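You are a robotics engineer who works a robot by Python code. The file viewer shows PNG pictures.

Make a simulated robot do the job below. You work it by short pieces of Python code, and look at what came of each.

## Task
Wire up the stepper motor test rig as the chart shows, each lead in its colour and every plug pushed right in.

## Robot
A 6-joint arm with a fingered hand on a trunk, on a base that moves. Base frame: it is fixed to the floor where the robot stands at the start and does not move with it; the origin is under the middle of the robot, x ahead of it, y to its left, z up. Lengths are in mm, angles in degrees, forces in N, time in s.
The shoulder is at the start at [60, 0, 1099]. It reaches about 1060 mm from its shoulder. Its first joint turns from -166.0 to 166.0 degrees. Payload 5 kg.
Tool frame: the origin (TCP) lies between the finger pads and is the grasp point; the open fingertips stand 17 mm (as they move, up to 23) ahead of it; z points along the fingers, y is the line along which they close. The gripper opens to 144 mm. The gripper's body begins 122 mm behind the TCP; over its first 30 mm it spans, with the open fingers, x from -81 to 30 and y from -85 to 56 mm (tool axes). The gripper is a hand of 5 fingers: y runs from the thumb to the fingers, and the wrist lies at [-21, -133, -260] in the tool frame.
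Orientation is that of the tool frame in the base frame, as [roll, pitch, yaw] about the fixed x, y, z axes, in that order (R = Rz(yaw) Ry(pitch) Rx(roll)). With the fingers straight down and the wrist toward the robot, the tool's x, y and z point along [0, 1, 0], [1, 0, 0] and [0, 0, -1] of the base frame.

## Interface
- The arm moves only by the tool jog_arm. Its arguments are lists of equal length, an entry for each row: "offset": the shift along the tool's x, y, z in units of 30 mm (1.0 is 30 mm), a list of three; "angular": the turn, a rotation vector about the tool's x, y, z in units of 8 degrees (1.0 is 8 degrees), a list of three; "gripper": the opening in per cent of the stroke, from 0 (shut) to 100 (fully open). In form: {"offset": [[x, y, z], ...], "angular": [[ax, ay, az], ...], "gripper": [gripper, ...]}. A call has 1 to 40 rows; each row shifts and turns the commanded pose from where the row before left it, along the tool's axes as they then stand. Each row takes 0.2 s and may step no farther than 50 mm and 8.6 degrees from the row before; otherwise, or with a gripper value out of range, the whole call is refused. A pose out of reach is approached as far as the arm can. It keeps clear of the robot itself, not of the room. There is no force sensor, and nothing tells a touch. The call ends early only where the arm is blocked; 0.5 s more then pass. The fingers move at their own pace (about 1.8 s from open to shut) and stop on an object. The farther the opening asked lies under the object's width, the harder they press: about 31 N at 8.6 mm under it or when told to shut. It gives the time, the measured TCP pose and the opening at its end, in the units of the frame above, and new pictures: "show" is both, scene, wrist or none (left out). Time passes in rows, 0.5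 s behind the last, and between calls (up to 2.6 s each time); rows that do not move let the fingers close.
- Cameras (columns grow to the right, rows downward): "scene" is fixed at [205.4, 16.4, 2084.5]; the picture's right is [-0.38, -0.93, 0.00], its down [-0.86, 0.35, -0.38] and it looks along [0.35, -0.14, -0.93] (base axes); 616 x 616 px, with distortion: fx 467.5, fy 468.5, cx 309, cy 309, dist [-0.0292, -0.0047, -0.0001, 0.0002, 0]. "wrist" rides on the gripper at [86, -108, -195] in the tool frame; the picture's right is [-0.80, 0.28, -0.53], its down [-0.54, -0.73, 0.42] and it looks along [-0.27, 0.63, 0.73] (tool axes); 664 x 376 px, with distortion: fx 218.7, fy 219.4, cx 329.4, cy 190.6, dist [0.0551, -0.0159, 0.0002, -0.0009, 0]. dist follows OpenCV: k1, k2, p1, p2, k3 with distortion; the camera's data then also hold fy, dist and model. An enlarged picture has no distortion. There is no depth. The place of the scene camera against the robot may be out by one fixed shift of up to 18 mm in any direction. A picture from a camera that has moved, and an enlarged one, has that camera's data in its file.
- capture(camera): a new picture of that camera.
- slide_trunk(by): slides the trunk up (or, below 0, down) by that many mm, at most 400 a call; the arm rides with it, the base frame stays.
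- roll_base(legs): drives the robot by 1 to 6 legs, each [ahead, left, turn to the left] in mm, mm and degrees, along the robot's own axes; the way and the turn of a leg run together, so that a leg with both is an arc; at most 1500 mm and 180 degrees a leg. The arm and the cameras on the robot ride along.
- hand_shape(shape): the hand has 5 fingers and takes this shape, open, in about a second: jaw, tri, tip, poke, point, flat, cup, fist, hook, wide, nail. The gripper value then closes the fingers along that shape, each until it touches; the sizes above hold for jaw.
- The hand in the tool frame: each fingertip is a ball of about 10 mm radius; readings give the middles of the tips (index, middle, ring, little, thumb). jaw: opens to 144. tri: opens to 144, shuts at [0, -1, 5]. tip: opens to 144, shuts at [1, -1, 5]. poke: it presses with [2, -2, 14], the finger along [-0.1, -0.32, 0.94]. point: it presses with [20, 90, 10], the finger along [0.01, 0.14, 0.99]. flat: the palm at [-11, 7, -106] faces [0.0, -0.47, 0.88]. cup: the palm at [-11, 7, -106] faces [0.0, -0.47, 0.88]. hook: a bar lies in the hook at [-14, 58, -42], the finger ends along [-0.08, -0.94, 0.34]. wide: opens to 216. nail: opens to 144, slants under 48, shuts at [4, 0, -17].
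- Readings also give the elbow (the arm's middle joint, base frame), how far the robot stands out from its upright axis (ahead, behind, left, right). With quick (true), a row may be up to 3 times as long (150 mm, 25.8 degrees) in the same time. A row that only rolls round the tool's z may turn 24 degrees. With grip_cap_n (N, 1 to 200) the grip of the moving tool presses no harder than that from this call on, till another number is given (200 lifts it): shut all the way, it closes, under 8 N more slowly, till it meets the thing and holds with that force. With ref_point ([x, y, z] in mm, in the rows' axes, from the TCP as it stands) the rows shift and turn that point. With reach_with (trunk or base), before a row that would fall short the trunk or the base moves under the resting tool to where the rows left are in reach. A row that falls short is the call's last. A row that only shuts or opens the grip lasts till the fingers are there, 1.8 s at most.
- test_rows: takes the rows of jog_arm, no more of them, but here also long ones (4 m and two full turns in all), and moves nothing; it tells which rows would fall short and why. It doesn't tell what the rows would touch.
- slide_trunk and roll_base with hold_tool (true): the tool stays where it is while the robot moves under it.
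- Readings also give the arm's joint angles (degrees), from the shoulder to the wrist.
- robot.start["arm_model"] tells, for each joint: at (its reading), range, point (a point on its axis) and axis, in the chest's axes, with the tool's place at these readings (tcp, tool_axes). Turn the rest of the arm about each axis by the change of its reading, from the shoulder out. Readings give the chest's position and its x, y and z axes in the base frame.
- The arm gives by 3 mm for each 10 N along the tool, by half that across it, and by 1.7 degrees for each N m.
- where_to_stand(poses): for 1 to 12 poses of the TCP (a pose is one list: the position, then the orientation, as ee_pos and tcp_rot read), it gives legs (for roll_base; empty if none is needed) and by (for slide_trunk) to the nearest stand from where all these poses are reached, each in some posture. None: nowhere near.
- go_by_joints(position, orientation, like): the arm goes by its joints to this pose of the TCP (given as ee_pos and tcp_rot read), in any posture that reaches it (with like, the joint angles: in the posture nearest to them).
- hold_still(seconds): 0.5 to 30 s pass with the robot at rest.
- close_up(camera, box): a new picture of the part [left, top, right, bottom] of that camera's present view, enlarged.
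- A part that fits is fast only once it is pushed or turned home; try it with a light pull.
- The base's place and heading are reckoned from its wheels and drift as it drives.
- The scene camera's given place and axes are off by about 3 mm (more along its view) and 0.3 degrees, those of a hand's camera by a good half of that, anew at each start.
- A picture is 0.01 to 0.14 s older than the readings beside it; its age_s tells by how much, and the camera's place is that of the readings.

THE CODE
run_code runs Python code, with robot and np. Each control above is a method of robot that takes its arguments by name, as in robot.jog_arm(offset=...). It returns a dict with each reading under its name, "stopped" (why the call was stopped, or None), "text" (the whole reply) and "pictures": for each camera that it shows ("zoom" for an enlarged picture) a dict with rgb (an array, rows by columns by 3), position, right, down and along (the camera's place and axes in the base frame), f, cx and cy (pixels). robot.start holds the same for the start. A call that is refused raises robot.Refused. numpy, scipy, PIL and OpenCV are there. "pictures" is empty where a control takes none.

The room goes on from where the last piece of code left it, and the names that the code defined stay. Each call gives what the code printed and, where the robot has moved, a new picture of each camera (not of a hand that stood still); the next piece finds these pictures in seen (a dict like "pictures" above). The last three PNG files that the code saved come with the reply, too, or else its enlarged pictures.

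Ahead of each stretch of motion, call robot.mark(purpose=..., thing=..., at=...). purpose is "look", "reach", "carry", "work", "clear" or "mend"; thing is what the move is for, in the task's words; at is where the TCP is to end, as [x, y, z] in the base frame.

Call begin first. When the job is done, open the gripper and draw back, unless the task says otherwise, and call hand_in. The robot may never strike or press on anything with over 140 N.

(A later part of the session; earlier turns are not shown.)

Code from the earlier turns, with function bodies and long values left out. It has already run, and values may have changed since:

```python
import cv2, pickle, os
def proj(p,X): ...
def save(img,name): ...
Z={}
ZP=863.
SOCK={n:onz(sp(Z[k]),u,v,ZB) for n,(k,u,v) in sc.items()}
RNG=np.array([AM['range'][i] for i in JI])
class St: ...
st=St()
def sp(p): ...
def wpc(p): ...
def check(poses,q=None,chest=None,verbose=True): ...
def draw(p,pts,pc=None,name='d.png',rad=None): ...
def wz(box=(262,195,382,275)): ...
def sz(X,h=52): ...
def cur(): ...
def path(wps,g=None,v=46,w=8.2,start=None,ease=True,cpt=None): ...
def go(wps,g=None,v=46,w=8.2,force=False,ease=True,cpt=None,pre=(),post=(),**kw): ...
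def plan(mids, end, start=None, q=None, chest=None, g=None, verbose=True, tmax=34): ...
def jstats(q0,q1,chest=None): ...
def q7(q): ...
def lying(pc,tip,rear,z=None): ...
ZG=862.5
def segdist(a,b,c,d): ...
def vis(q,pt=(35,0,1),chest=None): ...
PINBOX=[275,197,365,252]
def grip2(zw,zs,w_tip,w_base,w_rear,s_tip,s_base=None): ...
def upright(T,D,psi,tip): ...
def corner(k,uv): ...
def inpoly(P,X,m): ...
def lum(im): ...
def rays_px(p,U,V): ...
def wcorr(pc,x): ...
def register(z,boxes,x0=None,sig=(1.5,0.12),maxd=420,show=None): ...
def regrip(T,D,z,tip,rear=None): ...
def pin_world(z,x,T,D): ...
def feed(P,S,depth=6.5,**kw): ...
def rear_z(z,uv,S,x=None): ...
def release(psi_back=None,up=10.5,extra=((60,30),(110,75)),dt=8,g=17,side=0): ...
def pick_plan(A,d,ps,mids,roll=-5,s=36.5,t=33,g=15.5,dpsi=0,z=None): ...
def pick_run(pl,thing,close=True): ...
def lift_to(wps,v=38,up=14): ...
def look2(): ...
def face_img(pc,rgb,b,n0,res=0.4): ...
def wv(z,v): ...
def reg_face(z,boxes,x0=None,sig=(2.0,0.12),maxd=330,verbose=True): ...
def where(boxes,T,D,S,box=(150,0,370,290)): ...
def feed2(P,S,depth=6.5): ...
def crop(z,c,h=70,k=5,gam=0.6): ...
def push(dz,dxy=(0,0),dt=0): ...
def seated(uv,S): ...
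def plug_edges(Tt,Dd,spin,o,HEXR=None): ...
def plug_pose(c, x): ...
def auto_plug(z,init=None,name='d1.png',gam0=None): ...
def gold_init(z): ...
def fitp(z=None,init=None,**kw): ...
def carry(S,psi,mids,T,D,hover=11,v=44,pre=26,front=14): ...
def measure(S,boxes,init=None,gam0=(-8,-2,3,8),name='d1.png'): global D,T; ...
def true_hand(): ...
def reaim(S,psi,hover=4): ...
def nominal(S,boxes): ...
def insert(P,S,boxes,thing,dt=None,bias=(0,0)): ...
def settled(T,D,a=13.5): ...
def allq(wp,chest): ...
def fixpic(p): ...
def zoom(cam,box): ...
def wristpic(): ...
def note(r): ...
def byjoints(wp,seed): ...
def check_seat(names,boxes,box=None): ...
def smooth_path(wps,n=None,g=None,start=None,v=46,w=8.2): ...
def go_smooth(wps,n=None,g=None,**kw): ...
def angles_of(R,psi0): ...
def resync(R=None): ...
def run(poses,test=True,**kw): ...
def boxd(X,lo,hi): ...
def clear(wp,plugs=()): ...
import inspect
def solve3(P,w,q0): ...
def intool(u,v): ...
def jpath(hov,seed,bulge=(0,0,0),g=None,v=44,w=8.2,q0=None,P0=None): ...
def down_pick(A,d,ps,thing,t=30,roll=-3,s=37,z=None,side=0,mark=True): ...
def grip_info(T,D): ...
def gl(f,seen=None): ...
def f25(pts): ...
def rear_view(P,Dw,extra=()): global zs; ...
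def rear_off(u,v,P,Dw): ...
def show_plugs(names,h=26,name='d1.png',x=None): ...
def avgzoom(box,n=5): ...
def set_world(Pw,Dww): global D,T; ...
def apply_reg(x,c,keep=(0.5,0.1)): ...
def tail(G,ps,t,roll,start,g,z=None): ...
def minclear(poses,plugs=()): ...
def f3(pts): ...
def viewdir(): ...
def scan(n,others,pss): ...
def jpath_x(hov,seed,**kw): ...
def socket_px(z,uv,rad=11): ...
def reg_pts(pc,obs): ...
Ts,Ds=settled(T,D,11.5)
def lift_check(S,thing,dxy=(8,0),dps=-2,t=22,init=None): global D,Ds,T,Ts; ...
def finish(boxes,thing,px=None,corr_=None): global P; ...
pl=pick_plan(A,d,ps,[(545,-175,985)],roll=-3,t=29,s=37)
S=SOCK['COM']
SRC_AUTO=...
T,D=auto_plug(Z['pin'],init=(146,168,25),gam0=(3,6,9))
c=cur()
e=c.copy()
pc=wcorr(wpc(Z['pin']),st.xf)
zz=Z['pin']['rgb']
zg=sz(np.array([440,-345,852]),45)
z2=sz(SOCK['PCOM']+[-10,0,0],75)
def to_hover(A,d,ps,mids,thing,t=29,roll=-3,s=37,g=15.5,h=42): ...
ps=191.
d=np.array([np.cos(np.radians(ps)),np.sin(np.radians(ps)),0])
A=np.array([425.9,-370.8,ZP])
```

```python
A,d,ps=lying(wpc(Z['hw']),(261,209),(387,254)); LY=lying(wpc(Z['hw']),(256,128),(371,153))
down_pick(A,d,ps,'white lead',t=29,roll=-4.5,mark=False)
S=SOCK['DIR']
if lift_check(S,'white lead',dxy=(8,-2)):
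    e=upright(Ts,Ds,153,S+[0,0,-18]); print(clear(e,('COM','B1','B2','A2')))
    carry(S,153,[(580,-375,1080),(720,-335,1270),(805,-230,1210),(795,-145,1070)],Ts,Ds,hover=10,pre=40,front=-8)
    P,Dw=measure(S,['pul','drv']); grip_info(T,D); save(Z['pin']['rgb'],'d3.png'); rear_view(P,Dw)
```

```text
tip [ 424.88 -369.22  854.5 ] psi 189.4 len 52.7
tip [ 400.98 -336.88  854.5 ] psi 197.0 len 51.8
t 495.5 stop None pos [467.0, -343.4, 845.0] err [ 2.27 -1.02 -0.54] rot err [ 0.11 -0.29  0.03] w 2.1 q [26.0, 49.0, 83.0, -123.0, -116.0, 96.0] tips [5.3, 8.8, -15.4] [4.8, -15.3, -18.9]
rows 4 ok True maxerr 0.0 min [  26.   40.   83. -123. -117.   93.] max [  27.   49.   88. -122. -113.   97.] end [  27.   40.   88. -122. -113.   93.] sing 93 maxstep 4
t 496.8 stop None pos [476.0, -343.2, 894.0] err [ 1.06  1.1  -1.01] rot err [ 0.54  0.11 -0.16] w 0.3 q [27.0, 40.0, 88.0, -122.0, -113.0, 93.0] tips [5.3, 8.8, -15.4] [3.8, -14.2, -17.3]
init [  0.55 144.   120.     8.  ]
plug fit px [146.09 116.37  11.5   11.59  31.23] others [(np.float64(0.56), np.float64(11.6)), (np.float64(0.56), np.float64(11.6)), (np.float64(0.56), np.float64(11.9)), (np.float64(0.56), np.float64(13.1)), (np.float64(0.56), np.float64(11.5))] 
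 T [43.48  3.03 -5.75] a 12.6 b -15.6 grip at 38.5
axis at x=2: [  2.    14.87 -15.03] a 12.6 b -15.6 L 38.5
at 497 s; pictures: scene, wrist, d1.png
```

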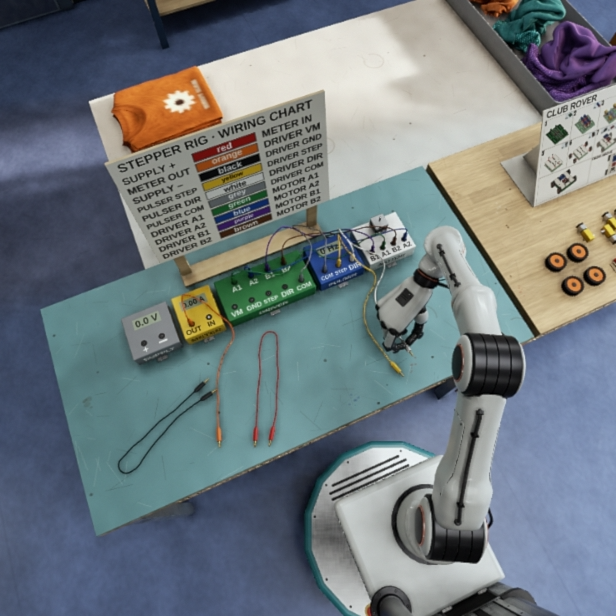

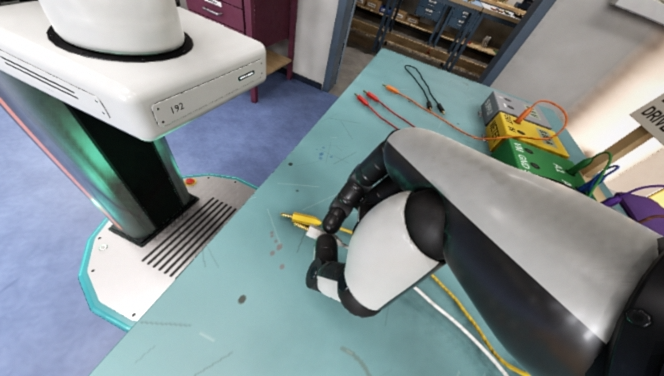

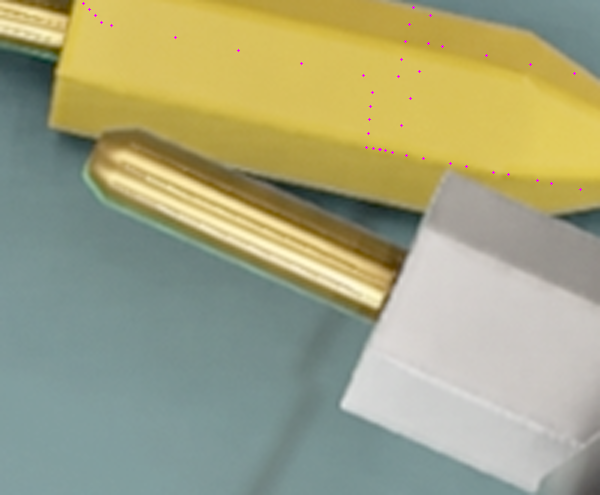

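```python
T,D=fitp(init=(150,178,23.5),gam0=(-3,2,6),name=None); grip_info(T,D); Ts,Ds=settled(T,D,12)
e=upright(Ts,Ds,153,S+[0,0,-18]); print(clear(e,('COM','B1','B2','A2')))
carry(S,153,[(580,-375,1080),(720,-335,1270),(805,-230,1210),(795,-145,1070)],Ts,Ds,hover=10,pre=40,front=-8)
P,Dw=measure(S,['pul','drv']); grip_info(T,D); save(Z['pin']['rgb'],'d3.png'); rear_view(P,Dw)
```

```text
plug fit px [151.65 174.42  24.51   1.2    0.51] others [(np.float64(2.02), np.float64(1.2)), (np.float64(2.02), np.float64(1.2)), (np.float64(2.02), np.float64(1.2)), (np.float64(2.02), np.float64(1.2)), (np.float64(2.02), np.float64(1.2))] 
 T [37.01  0.1   2.65] a 16.3 b 1.4 grip at 37.3
axis at x=2: [ 2.  -0.8 -7.6] a 16.3 b 1.4 L 37.3
{'drv': (7, 1), 'table': (7, 21), 'COM': (23, 4)}
margin 7.8 rows 22 (2.5, 0.5) q end [ -9.  26. 124.  15. -60. -66.]
rows 28 ok True maxerr 0.0 min [ -10.   15.   77. -122. -110.  -66.] max [ 35.  38. 125.  18. -36.  89.] end [-10.  32. 125.  18. -66. -64.] sing 61 maxstep 23
t 503.5 stop None pos [762.4, -112.7, 946.8] err [-0.58  0.61 -0.12] rot err [0.39 0.02 0.09] w 0.1 q [-10.0, 31.0, 125.0, 18.0, -66.0, -64.0] tips [5.0, 8.2, -14.9] [5.2, -13.7, -18.3]
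face [-1.11 -0.05 -0.31  0.05  0.13  0.  ] sd [0.25 0.33 0.15] ['drv ncc 0.99']
init [  0.89 158.   156.    32.  ]
plug fit px [151.06 157.24  28.19   0.92   1.75] others [(np.float64(2.26), np.float64(0.9)), (np.float64(2.26), np.float64(0.9)), (np.float64(2.26), np.float64(0.9)), (np.float64(2.26), np.float64(0.9)), (np.float64(2.26), np.float64(1.0))] 
 T [38.37  2.1   1.98] a 14.6 b 4.6 grip at 38.2
tip - socket [2.8  0.49 9.4 ] dir [ 0.08  0.06 -1.  ] hand-cmd [ 0.5  -0.15  0.76]
axis at x=2: [ 2.   -0.92 -7.5 ] a 14.6 b 4.6 L 38.2
rear predicted px [[304.6 309.2]]
at 505 s; pictures: scene, wrist, d1.png, d3.png, d2.png
```

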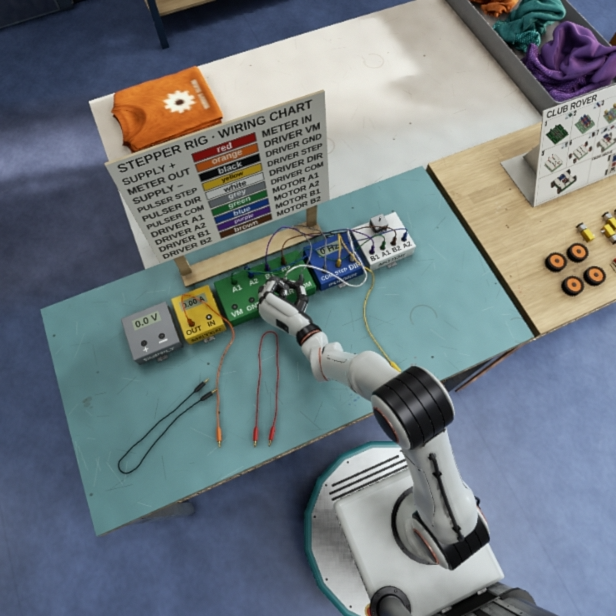

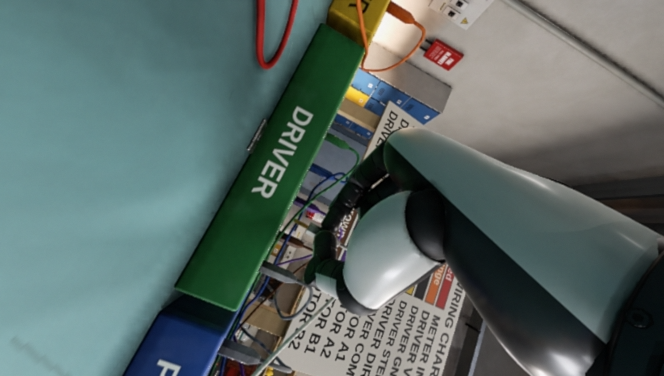

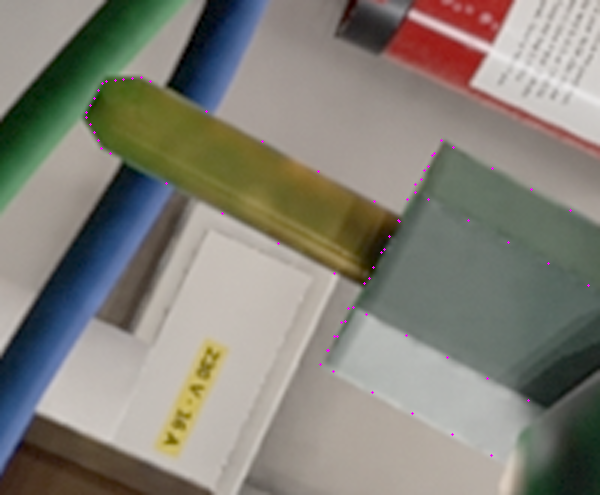

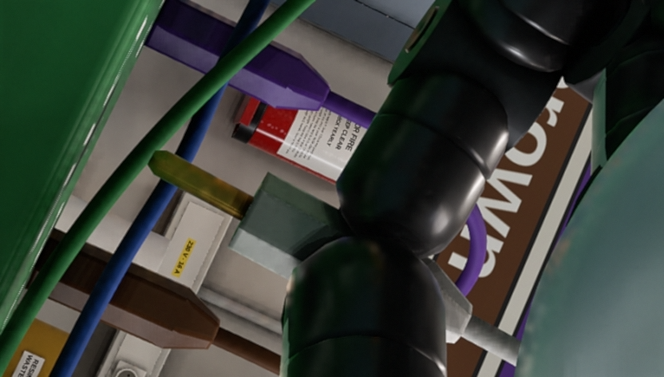

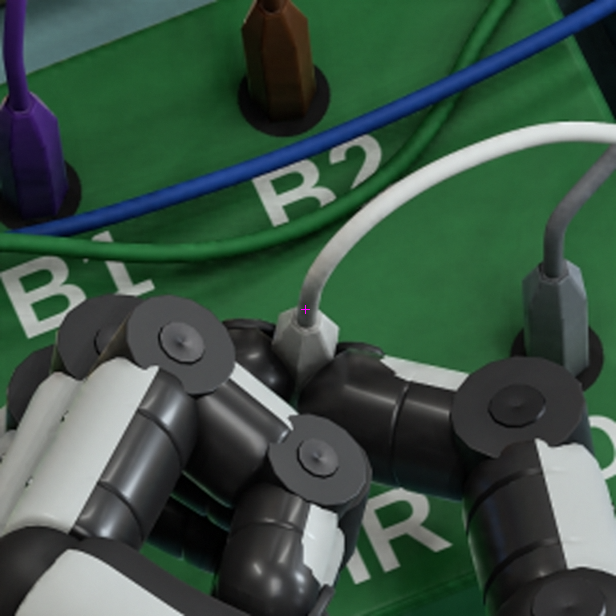

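```python
o=rear_off(306,319,P,Dw); P=set_world(P-2.3*viewdir(),Dw)
reaim(S,153,5); P,Dw=measure(S,['pul','drv'],init=tuple(st.fit[:3]),gam0=(-3,2,6)); rear_view(P,Dw)
```

```text
rear seen - fit [-1.87  0.46  0.  ]
t 505.9 stop None pos [765.0, -111.1, 941.9] err [-0.33  0.43 -0.15] rot err [0.02 0.   0.11] w 0.1 q [-11.0, 30.0, 124.0, 16.0, -57.0, -70.0] tips [4.6, 9.4, -15.0] [6.6, -13.2, -19.1]
face [-0.63  0.2   0.31  0.03  0.13  0.  ] sd [0.24 0.34 0.14] ['drv ncc 0.99']
plug fit px [150.16 156.48  28.08   0.64   4.96] others [(np.float64(2.35), np.float64(0.6)), (np.float64(2.35), np.float64(0.6)), (np.float64(2.35), np.float64(0.6)), (np.float64(2.35), np.float64(0.7)), (np.float64(2.34), np.float64(0.8))] 
 T [38.51  2.22  2.14] a 14.9 b 4.6 grip at 38.4
tip - socket [ 1.52 -0.31  4.48] dir [ 0. -0. -1.] hand-cmd [-0.7  -0.85  0.03]
rear predicted px [[303.6 312.6]]
at 506 s; pictures: scene, wrist, d1.png, d2.png
```

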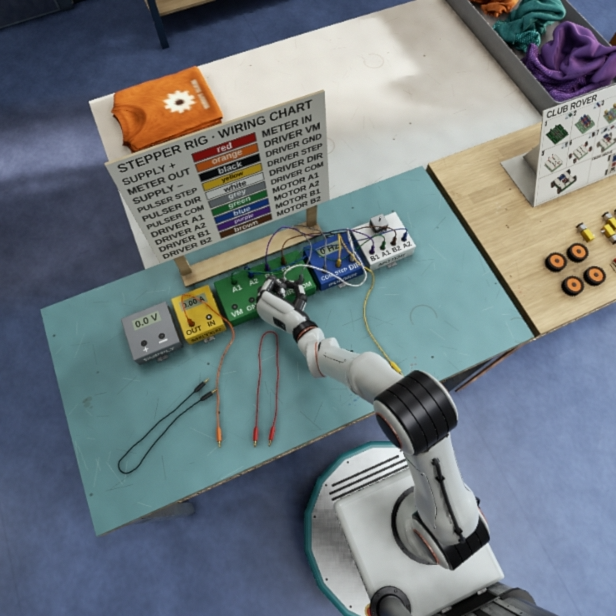

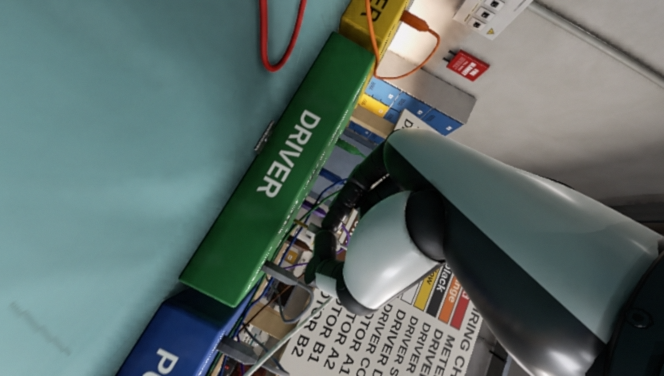

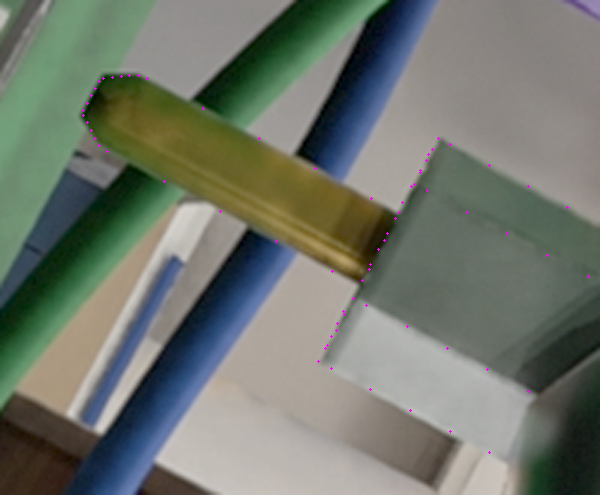

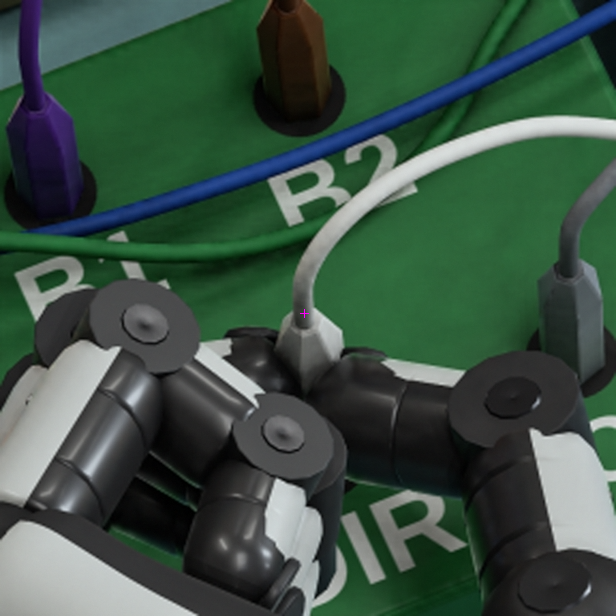

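```python
finish(['pul','drv'],'white lead',(303,323))
```

```text
rear seen - fit [-1.84  0.83 -0.  ]
along -1.8 across 0.9
[-0.69 -0.35  4.48]
t 507.2 stop None pos [766.2, -109.5, 930.1] err [ 0.21  1.66 -0.97] rot err [ 0.07 -0.    0.  ] w 0.1 q [-11.0, 31.0, 123.0, 17.0, -58.0, -70.0] tips [4.6, 9.4, -15.0] [6.6, -13.2, -19.1]
nominal tip [ 1.13  0.76 -5.69] hand-cmd [0.37 0.7  0.44]
t 508.9 stop None pos [765.3, -109.9, 918.0] err [-0.09  1.68  9.83] rot err [ 0.29 -0.69  0.33] w 0.1 q [-10.0, 33.0, 122.0, 16.0, -58.0, -68.0] tips [4.6, 9.4, -15.0] [1.4, -12.4, -19.2]
nominal tip [ -0.53   1.36 -18.78] hand-cmd [ 0.65 -0.65  8.7 ]
rear px if home [478. 334.] 1 mm short [484. 337.] cam z 898
True
at 509 s; pictures: scene, wrist, d1.png
```

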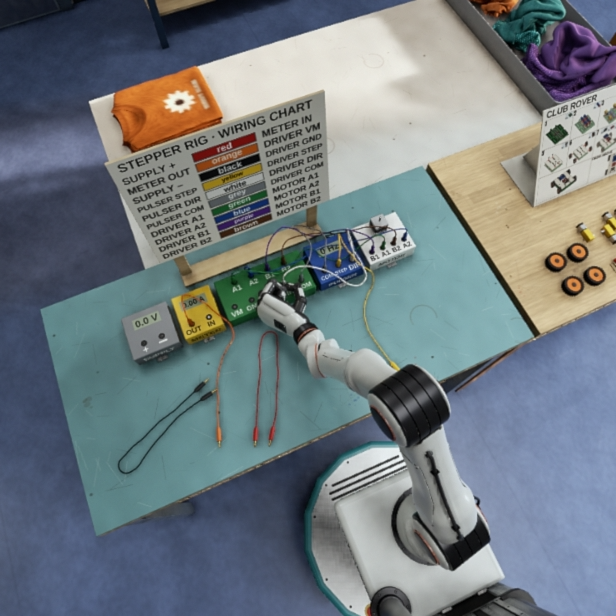

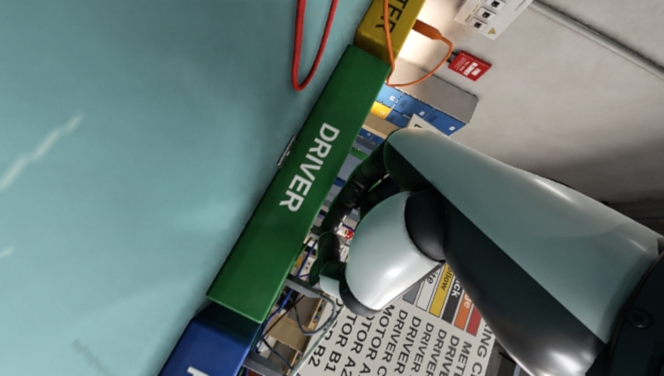

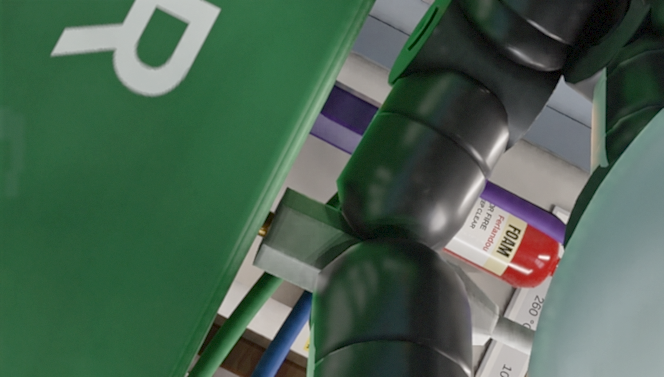

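```python
def more(dz,lat,boxes):
    v=viewdir(); l=np.cross([0,0,1],v); e=cur(); e[2]-=dz; e[:3]+=lat*l
    go([e],v=2.5,ease=False); nominal(S,boxes); pc=wcorr(wpc(Z['pin']),st.xf); print('rear px if home',proj(pc,S+[0,0,36])[0].round())
    zz=Z['pin']['rgb']; save((255*(zz/255.)**0.6).astype(np.uint8),'d1.png')
more(4.5,-1.8,['pul','drv'])
```

```text
t 509.5 stop None pos [764.7, -111.7, 914.8] err [-0.76  1.69 11.13] rot err [ 0.35 -0.91  0.41] w 0.2 q [-10.0, 33.0, 122.0, 16.0, -59.0, -68.0] tips [4.6, 9.4, -15.0] [1.5, -13.0, -19.9]
nominal tip [ -0.22   1.22 -21.54] hand-cmd [ 0.27  2.75 10.84]
rear px if home [496. 342.]
at 510 s; pictures: scene, wrist, d1.png
```

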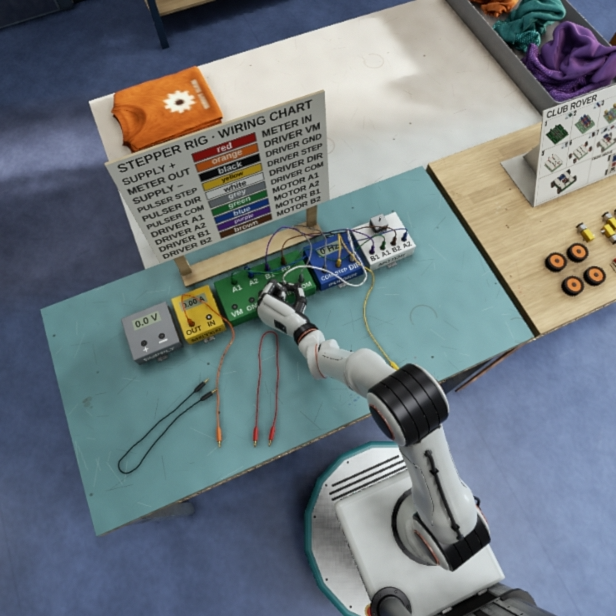

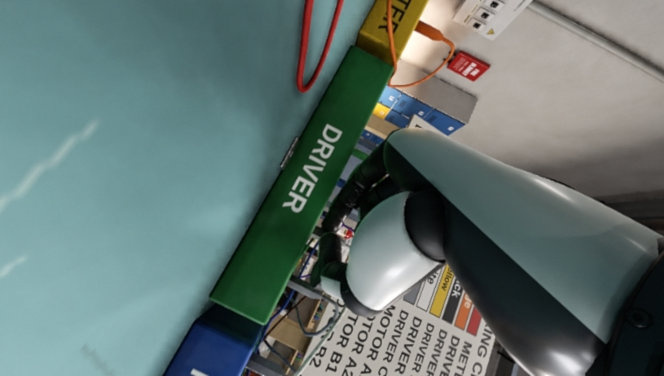

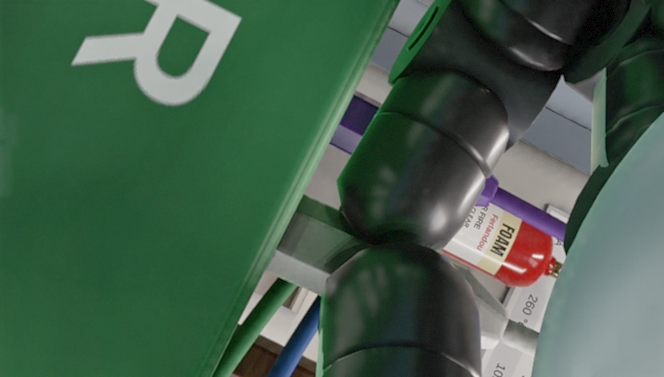

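```python
robot.mark(purpose='clear',thing='white lead',at=[float(v) for v in st.p+[-98,50,88]])
release(up=12); check_seat(['DIR'],['pul','drv'])
zg=sz(np.array([440,-335,852]),45); save(zg['rgb'],'d2.png')
z2=sz(SOCK['PCOM']+[-10,0,0],75); save(z2['rgb'],'d3.png')
```

```text
t 513.1 stop None pos [668.0, -63.5, 987.0] err [ 1.54  1.2  -0.77] rot err [-0.24 -0.1   0.16] w 24.6 q [-19.0, 11.0, 137.0, 21.0, -45.0, -68.0] tips [4.0, 23.1, -15.9] [3.4, -23.2, -18.4]
at 513 s; pictures: scene, wrist, d1.png, d2.png, d3.png
```

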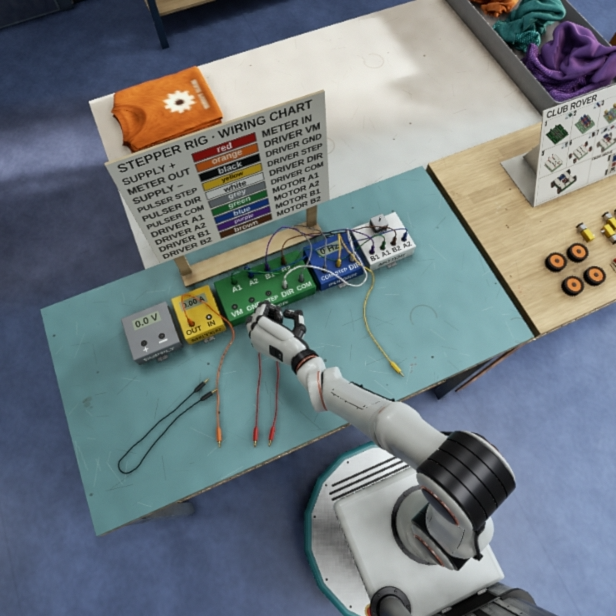

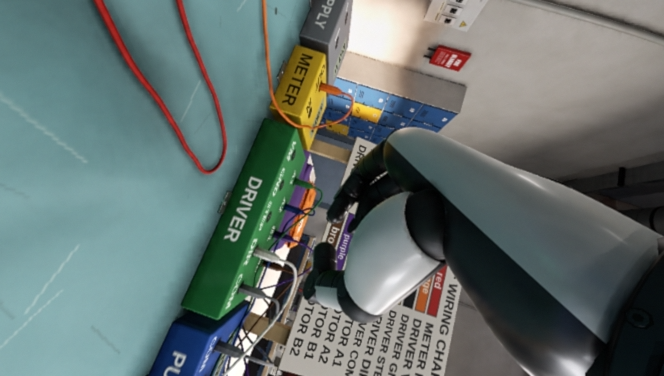

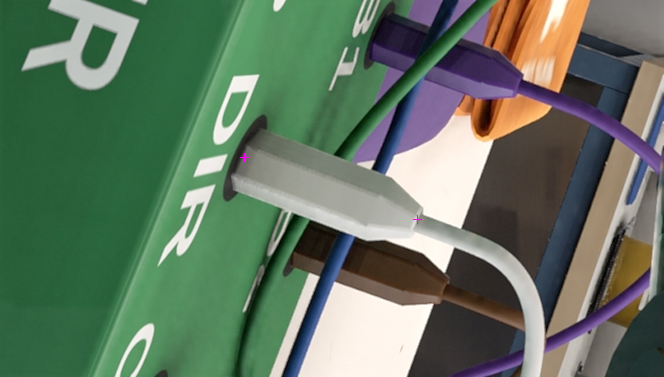

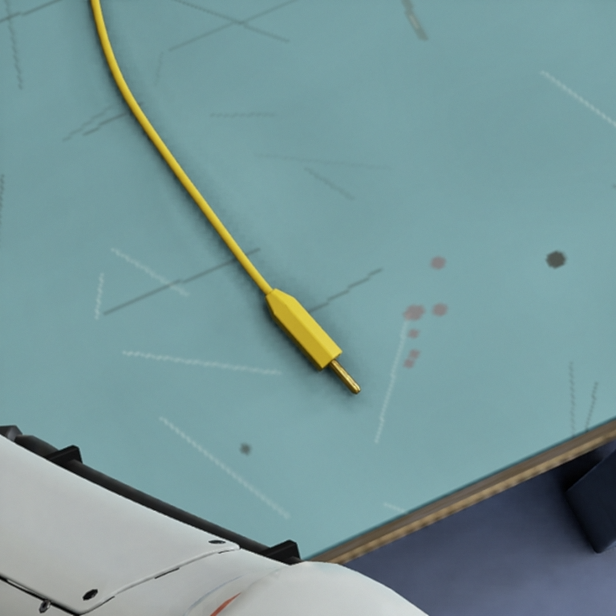

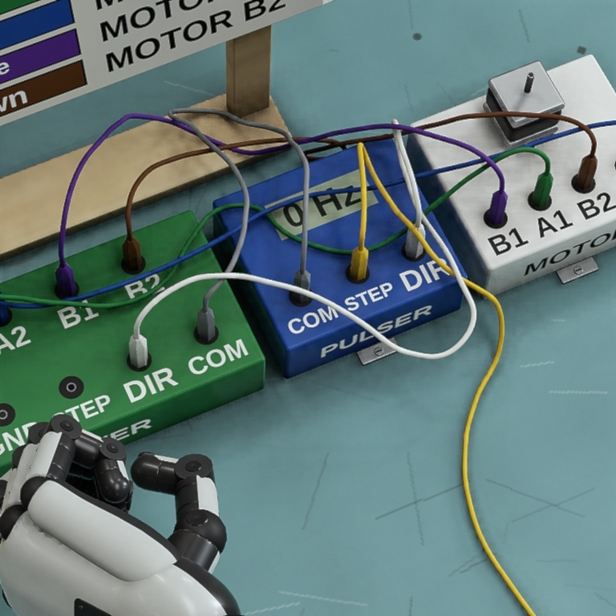

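```python
A,d,ps=lying(sp(zg),(359,391),(272,292)); A=A+[-1,0.5,0]
pl=pick_plan(A,d,ps,[(560,-200,995)],roll=-3,t=29,s=36); assert pl
pick_run(pl,'yellow lead'); zz=Z['hw']['rgb']; save((255*(zz/255.)**0.7).astype(np.uint8),'d2.png')
S=SOCK['STEP']
if lift_check(S,'yellow lead',dxy=(8,2)):
    Ts,Ds=settled(T,D,12.5); e=upright(Ts,Ds,155,S+[0,0,-18]); print(clear(e,('DIR','B1','A1','A2')))
    carry(S,155,[(570,-300,1060),(700,-225,1150),(775,-120,1080)],Ts,Ds,hover=10,pre=40,front=-4)
    P,Dw=measure(S,['drv']); grip_info(T,D); save(Z['pin']['rgb'],'d3.png'); rear_view(P,Dw)
```

```text
tip [ 401.77 -338.8   854.5 ] psi 195.8 len 51.5
margin 1.5 rows 15 (0.5, 1.4) q end [  21.   40.   93. -126. -114.   94.]
Traceback (most recent call last):
  File "code244", line 2, in <module>
    pl=pick_plan(A,d,ps,[(560,-200,995)],roll=-3,t=29,s=36); assert pl
                                                                    ^^
AssertionError
at 513 s; pictures: none, as the robot has not moved
```

```python
def jpick(A,d,ps,seed,thing,t=29,roll=-3,s=36.5,bulge=(0,0,25),g=15.5,plugs=(),go_=True):
    G=A-s*d; hov=[G[0],G[1],ZG+38,ps,t,roll]
    jp,Qo=jpath_x(hov,seed,bulge=bulge,g=g); tl,end=tail(G,ps,t,roll,hov,g); mc=minclear(jp,plugs); print('clear',mc,'roll range',np.array([angles_of(R,180)[2] for p,R,_ in jp]).round()[::3])
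    assert np.all(Qo>RNG[:,0]+2) and np.all(Qo<RNG[:,1]-2) and all(v[0]>12 for v in mc.values()); ok,Q=check(tl,Qo[-1],verbose=False); assert ok
    if go_: pick_run((jp+tl,end,G),thing); zz=Z['hw']['rgb']; save((255*(zz/255.)**0.7).astype(np.uint8),'d2.png')
jpick(A,d,ps,[21,40,93,-126,-114,94],'yellow lead',s=36,plugs=('DIR','COM','PCOM','PSTEP'))
S=SOCK['STEP']
if lift_check(S,'yellow lead',dxy=(8,2)):
    Ts,Ds=settled(T,D,12.5); e=upright(Ts,Ds,155,S+[0,0,-18]); print(clear(e,('DIR','B1','A1','A2')))
    carry(S,155,[(570,-300,1060),(700,-225,1150),(775,-120,1080)],Ts,Ds,hover=10,pre=40,front=-4)
    P,Dw=measure(S,['drv']); grip_info(T,D); save(Z['pin']['rgb'],'d3.png'); rear_view(P,Dw)
```

```text
rows 19 min |q5| 49.3 min [ -14.    6.   93. -126. -114.  -57.] max [ 37.  40. 149.  11. -49.  94.]
clear {} roll range [ -4. -21. -31. -30. -21. -11.  -3.]
Traceback (most recent call last):
  File "code245", line 6, in <module>
    jpick(A,d,ps,[21,40,93,-126,-114,94],'yellow lead',s=36,plugs=('DIR','COM','PCOM','PSTEP'))
    ~~~~~^^^^^^^^^^^^^^^^^^^^^^^^^^^^^^^^^^^^^^^^^^^^^^^^^^^^^^^^^^^^^^^^^^^^^^^^^^^^^^^^^^^^^^
  File "code245", line 4, in jpick
    assert np.all(Qo>RNG[:,0]+2) and np.all(Qo<RNG[:,1]-2) and all(v[0]>12 for v in mc.values()); ok,Q=check(tl,Qo[-1],verbose=False); assert ok
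           ^^^^^^^^^^^^^^^^^^^^^^^^^^^^^^^^^^^^^^^^^^^^^^^^^^^^^^^^^^^^^^^^^^^^^^^^^^^^^^^^^^^^^
AssertionError
at 513 s; pictures: none, as the robot has not moved
```

```python
pl=pick_plan(A,d,ps,[(635,-140,1000,183,-58,0),(555,-250,985,197,-20,-1)],roll=-3,t=29,s=36); assert pl
print(minclear(pl[0][:-6],('DIR','COM','PCOM','PSTEP')))
pick_run(pl,'yellow lead'); zz=Z['hw']['rgb']; save((255*(zz/255.)**0.7).astype(np.uint8),'d2.png')
S=SOCK['STEP']
if lift_check(S,'yellow lead',dxy=(8,2)):
    Ts,Ds=settled(T,D,12.5); e=upright(Ts,Ds,155,S+[0,0,-18]); print(clear(e,('DIR','B1','A1','A2')))
    carry(S,155,[(570,-300,1060,197,-15,0),(700,-225,1150,192,-55,0),(775,-120,1080,178,-76,0)],Ts,Ds,hover=10,pre=40,front=-4)
    P,Dw=measure(S,['drv']); grip_info(T,D); save(Z['pin']['rgb'],'d3.png'); rear_view(P,Dw)
```

```text
margin 7.4 rows 16 (1, 1) q end [  21.   40.   93. -126. -114.   94.]
rows 21 ok True maxerr 0.0 min [ -14.    8.   92. -129. -114.  -61.] max [ 22.  44. 138.   7. -44.  94.] end [  21.   44.   92. -129. -109.   90.] sing 72 maxstep 25
{}
t 519.2 stop None pos [438.7, -309.5, 845.9] err [1.12 0.07 0.41] rot err [ 0.25 -0.3  -0.13] w 2.8 q [21.0, 44.0, 92.0, -128.0, -109.0, 90.0] tips [4.9, 10.2, -14.5] [4.9, -14.5, -18.6]
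rows 4 ok True maxerr 0.0 min [  21.   35.   93. -128. -111.   88.] max [  23.   43.   97. -126. -108.   92.] end [  23.   35.   97. -126. -108.   88.] sing 106 maxstep 4
t 521.0 stop None pos [449.6, -308.7, 890.9] err [ 1.88 -1.65 -4.09] rot err [0.05 0.02 0.26] w 0.7 q [23.0, 36.0, 96.0, -126.0, -108.0, 88.0] tips [5.7, 9.4, -15.1] [4.9, -14.5, -18.6]
init [  0.74 164.   179.    24.  ]
plug fit px [159.98 180.78  23.11   0.23   1.2 ] others [(np.float64(2.0), np.float64(0.2)), (np.float64(2.0), np.float64(0.2)), (np.float64(2.0), np.float64(0.3)), (np.float64(2.0), np.float64(0.3)), (np.float64(2.0), np.float64(0.3))] 
 T [35.35  0.14  3.08] a 18.1 b 0.8 grip at 36.1
axis at x=2: [ 2.   -0.36 -7.85] a 18.1 b 0.8 L 36.1
{'drv': (6, 1), 'table': (8, 21), 'DIR': (21, 5)}
margin 9.6 rows 17 (1, 1) q end [-15.  26. 124.  19. -58. -69.]
rows 22 ok True maxerr 0.0 min [ -16.   14.   91. -125. -109.  -69.] max [ 24.  32. 124.  21. -52.  86.] end [-16.  32. 123.  21. -64. -66.] sing 88 maxstep 23
t 526.8 stop None pos [762.6, -60.8, 944.7] err [ 1.64  2.22 -0.99] rot err [0.29 0.2  0.31] w 0.3 q [-15.0, 32.0, 123.0, 21.0, -64.0, -66.0] tips [5.9, 8.7, -15.4] [5.2, -13.9, -17.4]
face [-0.71  1.33  1.84  0.07  0.11  0.  ] sd [0.16 0.32 0.13] ['drv ncc 0.99']
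init [  0.97 170.   172.    28.  ]
plug fit px [158.34 169.46  25.16   0.62   0.03] others [(np.float64(2.15), np.float64(0.6)), (np.float64(2.15), np.float64(0.6)), (np.float64(2.15), np.float64(0.6)), (np.float64(2.15), np.float64(0.6)), (np.float64(2.14), np.float64(0.7))] 
 T [36.48  1.23  2.4 ] a 16.7 b 2.3 grip at 36.8
tip - socket [4.91 0.77 9.54] dir [ 0.08  0.01 -1.  ] hand-cmd [ 2.29 -0.24 -1.9 ]
axis at x=2: [ 2.   -0.22 -7.92] a 16.7 b 2.3 L 36.8
rear predicted px [[312.1 301.7]]
at 527 s; pictures: scene, wrist, d1.png, d3.png, d2.png
```

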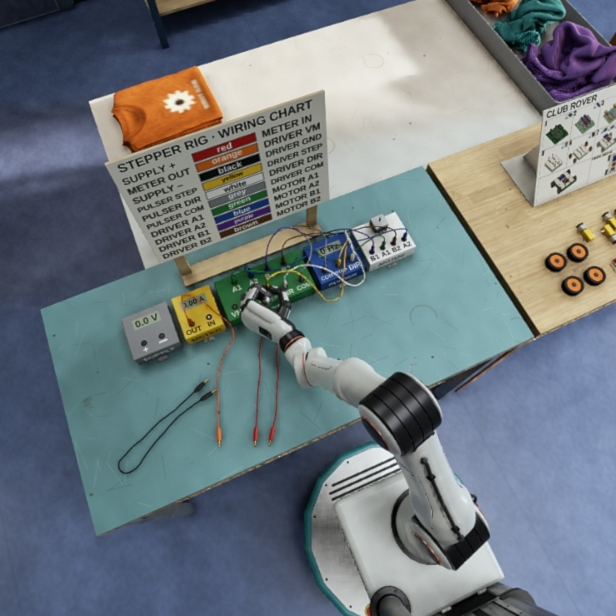

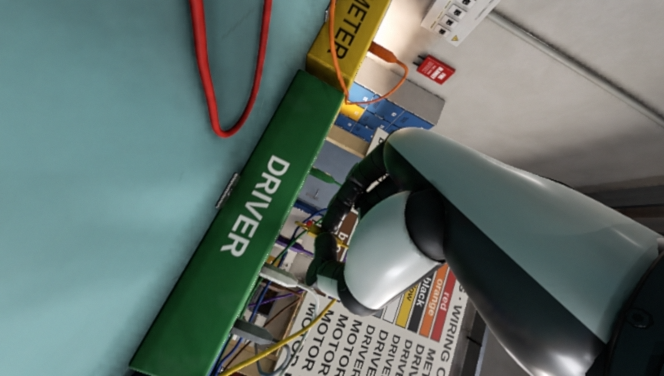

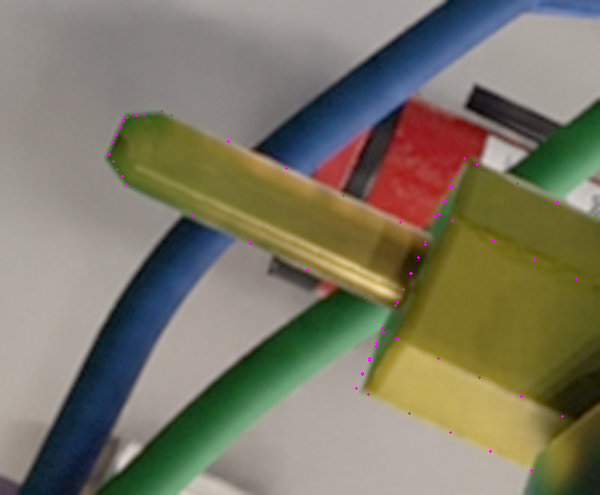

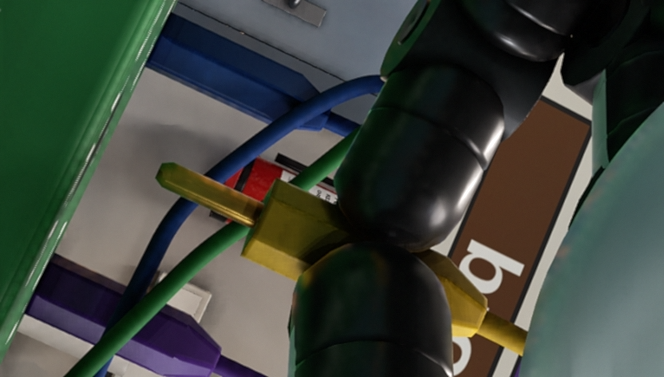

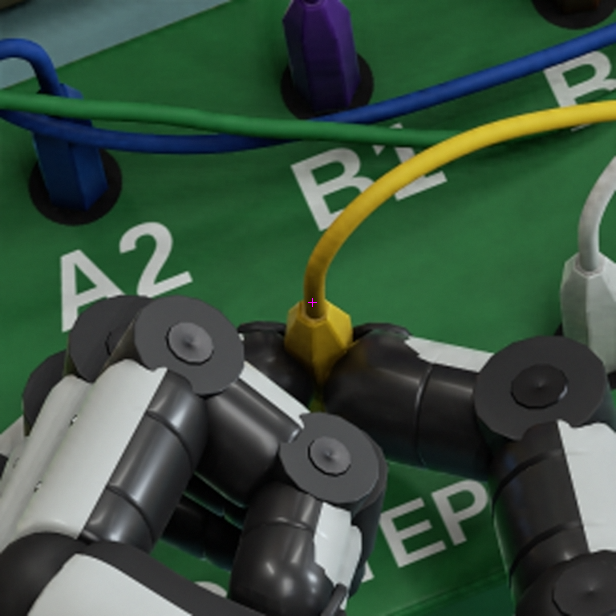

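```python
SRC_E=inspect.getsource(plug_edges).replace("0.6*np.linalg.norm(np.cross(Q[idx[-1]]-Q[idx[0]],v))/R_","min(1,(-Dd@v/0.055)**2)*0.6*np.linalg.norm(np.cross(Q[idx[-1]]-Q[idx[0]],v))/R_"); exec(SRC_E)
SRC_AUTO=SRC_AUTO.replace("0.15*(abs(y[3])<0.6)","0.0"); exec(SRC_AUTO)
T,D=auto_plug(Z['pin'],init=(158,170,25),gam0=(-2,1,3,6,9)); grip_info(T,D)
P,Dw=pin_world(Z['pin'],st.xf,T,D); print(P-S,Dw); o=rear_off(314,313,P,Dw); print(o@viewdir())
za=avgzoom(PINBOX); a=(255*(za['rgb'][160:280,215:325]/255.)**0.6).astype(np.uint8); save(cv2.resize(a,None,fx=6,fy=6,interpolation=cv2.INTER_CUBIC),'d2.png')
```

```text
plug fit px [158.51 169.43  25.2    3.13   0.73] others [(np.float64(2.13), np.float64(3.1)), (np.float64(2.13), np.float64(3.1)), (np.float64(2.13), np.float64(3.1)), (np.float64(2.13), np.float64(3.1)), (np.float64(2.13), np.float64(3.1))] 
 T [36.79  0.52  1.06] a 14.4 b 1.2 grip at 36.3
axis at x=2: [ 2.   -0.22 -7.89] a 14.4 b 1.2 L 36.3
[3.36 0.7  9.53] [ 0.04  0.01 -1.  ]
rear seen - fit [-2.93  0.45  0.  ]
-2.901914776584835
at 527 s; pictures: d1.png, d2.png
```

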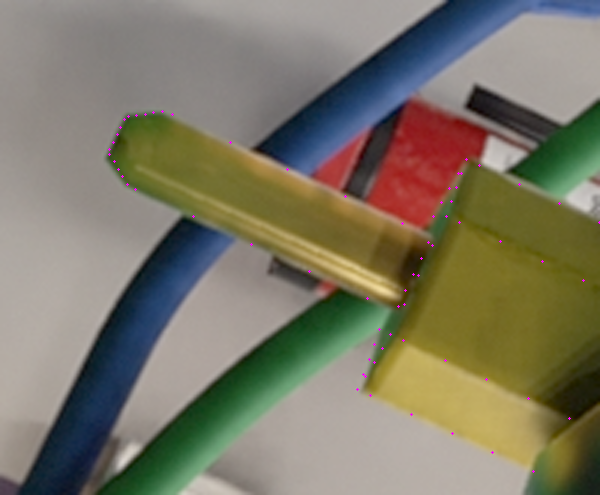

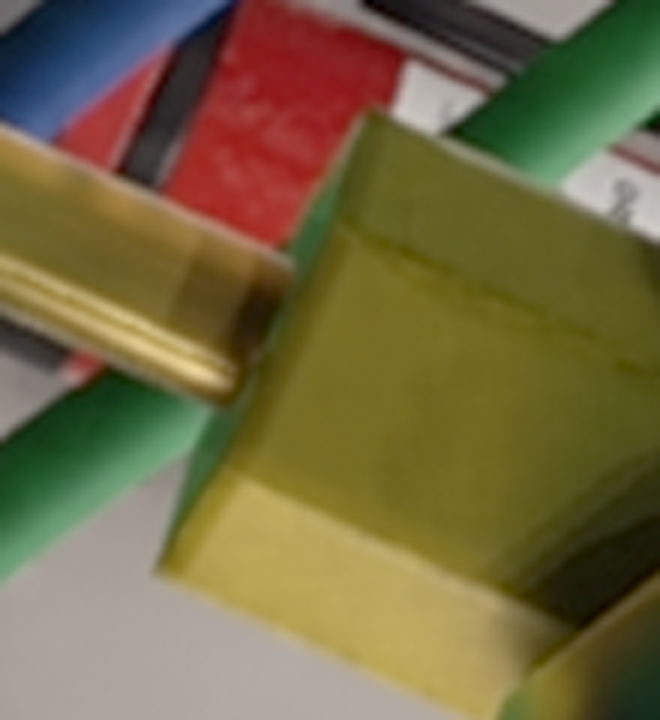

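```python
SRC_I=inspect.getsource(insert).replace("push(28+d[2]","push(31+d[2]"); exec(SRC_I)
finish(['drv'],'yellow lead',corr_=-2.7)
```

```text
[0.67 0.54 9.53]
t 528.5 stop None pos [760.3, -61.0, 931.7] err [0.01 2.6  2.03] rot err [0.18 0.03 0.11] w 0.3 q [-15.0, 34.0, 123.0, 21.0, -67.0, -65.0] tips [5.1, 8.7, -14.5] [4.2, -13.6, -16.2]
nominal tip [-1.82 -0.3  -5.1 ] hand-cmd [0.08 0.04 1.62]
t 530.5 stop None pos [762.1, -61.8, 914.2] err [ 0.92  1.61 11.67] rot err [ 0.48 -0.57  0.23] w 0.3 q [-15.0, 35.0, 121.0, 19.0, -63.0, -63.0] tips [5.6, 9.7, -14.2] [-0.8, -12.5, -17.6]
nominal tip [ -1.38   0.98 -20.99] hand-cmd [ 1.38 -0.26 10.97]
rear px if home [512. 326.] 1 mm short [519. 329.] cam z 885
True
at 531 s; pictures: scene, wrist, d1.png
```

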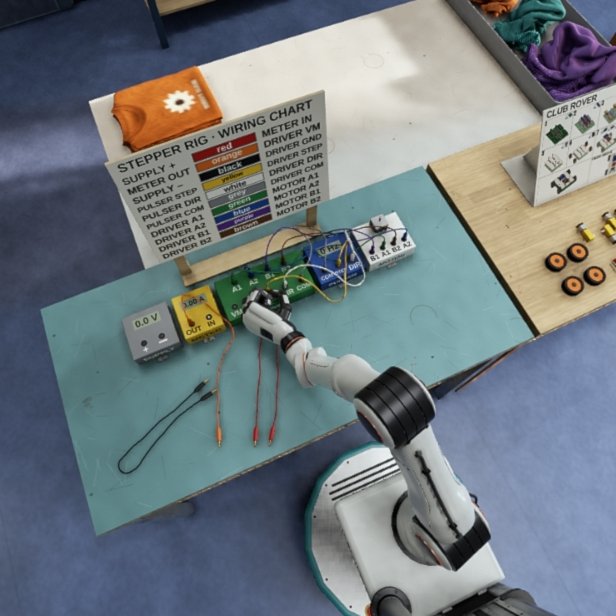

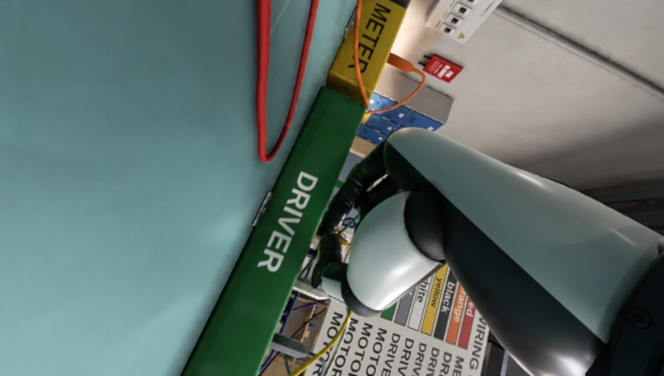

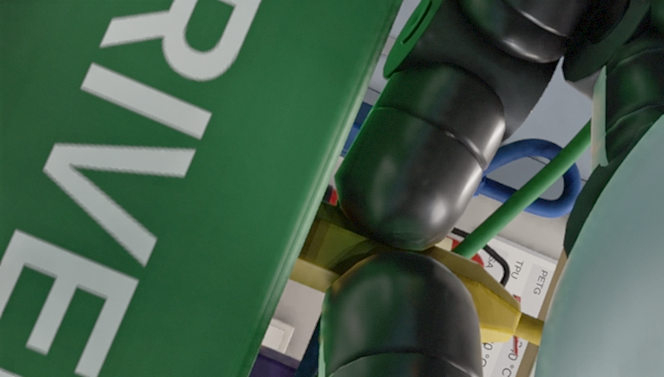

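```python
robot.mark(purpose='clear',thing='yellow lead',at=[float(v) for v in st.p+[-100,46,88]])
release(up=12); check_seat(['STEP'],['drv'])
zb=sz(np.array([560,165,852]),42); save(zb['rgb'],'d2.png')
z2=sz(np.array([600,60,852]),100); save(z2['rgb'],'d3.png')
```

```text
t 534.0 stop None pos [661.7, -19.3, 986.4] err [ 1.16 -0.99 -0.17] rot err [-0.04  0.02  0.23] w 24.8 q [-24.0, 12.0, 135.0, 26.0, -45.0, -71.0] tips [3.1, 23.9, -15.1] [3.4, -22.3, -17.7]
at 534 s; pictures: scene, wrist, d1.png, d2.png, d3.png
```

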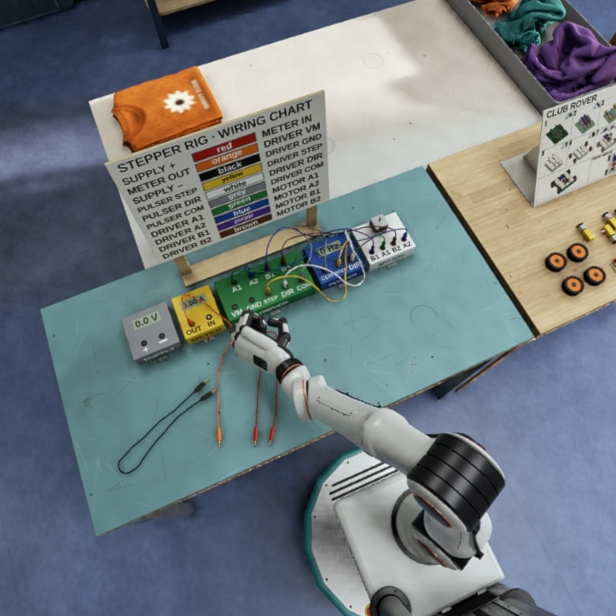

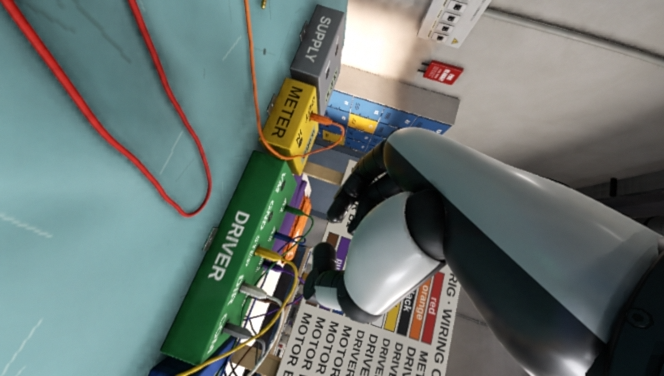

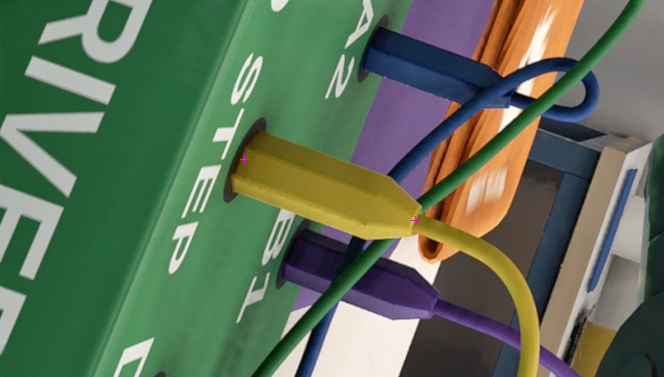

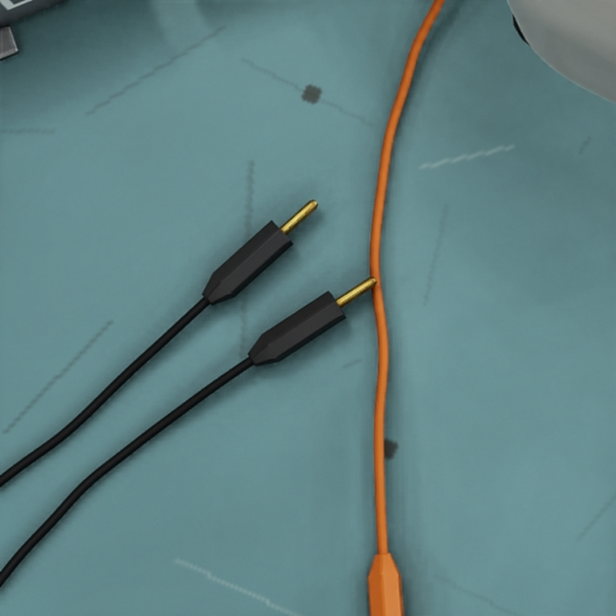

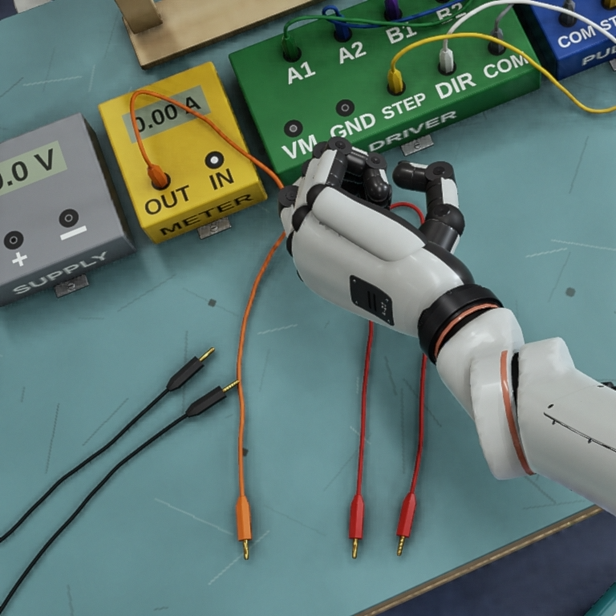

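```python
LB1=lying(sp(zb),(317,203),(207,298)); LB2=lying(sp(zb),(376,282),(252,358))
for k,(A,d,ps) in (('b1',LB1),('b2',LB2)):
    G=A-37*d
    for y in (0,40,80): print(k,y,allq([G[0],G[1],862.5,ps,28,-5],(0,y,1099,0)).split(' ')[0],allq([G[0],G[1],905,ps,28,-5],(0,y,1099,0)).split(' ')[0])
c=cur(); print(minclear([(st.p+[0,k,0],st.R,0) for k in range(0,260,20)],('MOUT',)))
```

```text
tip [594.5 149.  854.5] psi 291.1 len 51.5
tip [558.11 137.98 854.5 ] psi 280.7 len 51.2
b1 0 [56,-144,-138,72] [56,-139,-144,76]
b1 40 [63,-150,-130,66] [63,-147,-136,68]
b1 80 [69,-156,-125,61] [69,-153,-130,63]
b2 0 [60,-138,-136,79] [61,-133,-142,83]
b2 40 [67,-144,-130,73] [67,-140,-136,76]
b2 80 [72,-149,-126,68] [72,-146,-131,71]
{}
at 534 s; pictures: none, as the robot has not moved
```

```python
A,d,ps=LB1; G=A-37*d; robot.mark(purpose='reach',thing='black lead',at=[float(G[0]),float(G[1]),846.])
mp0=st.mp.copy(); r=robot.roll_base(legs=[[0,262,0]]); note(r); print(r['stopped'],r['robot x, y, heading'],st.chest,st.mp-mp0,r['time_s'])
Z['a']=zoom('wrist',(130,0,370,376)); names=('S+','S-','MIN','VM'); draw(Z['a'],[SOCK[n] for n in names],wpc(Z['a']),'d1.png'); print(proj(wpc(Z['a']),[SOCK[n] for n in names]).round())
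x1=reg_face(Z['a'],['sup','met'],sig=(8,0.5),maxd=400)
```

```text
None [2.6, 52.8, 1.3] (np.float64(3.502790166959174), np.float64(42.35202122849324), np.float64(1097.4), np.float64(0.15634583256230444)) [  0.06 259.13  -0.2 ] 535.9
[[293. 182.]
 [280. 214.]
 [240. 314.]
 [214. 379.]]
face [ 0.93  5.65  2.33 -0.09  0.51 -0.57] sd [0.14 0.44 0.12] ['sup ncc 0.99', 'met ncc 0.93']
at 536 s; pictures: scene, wrist, d1.png
```

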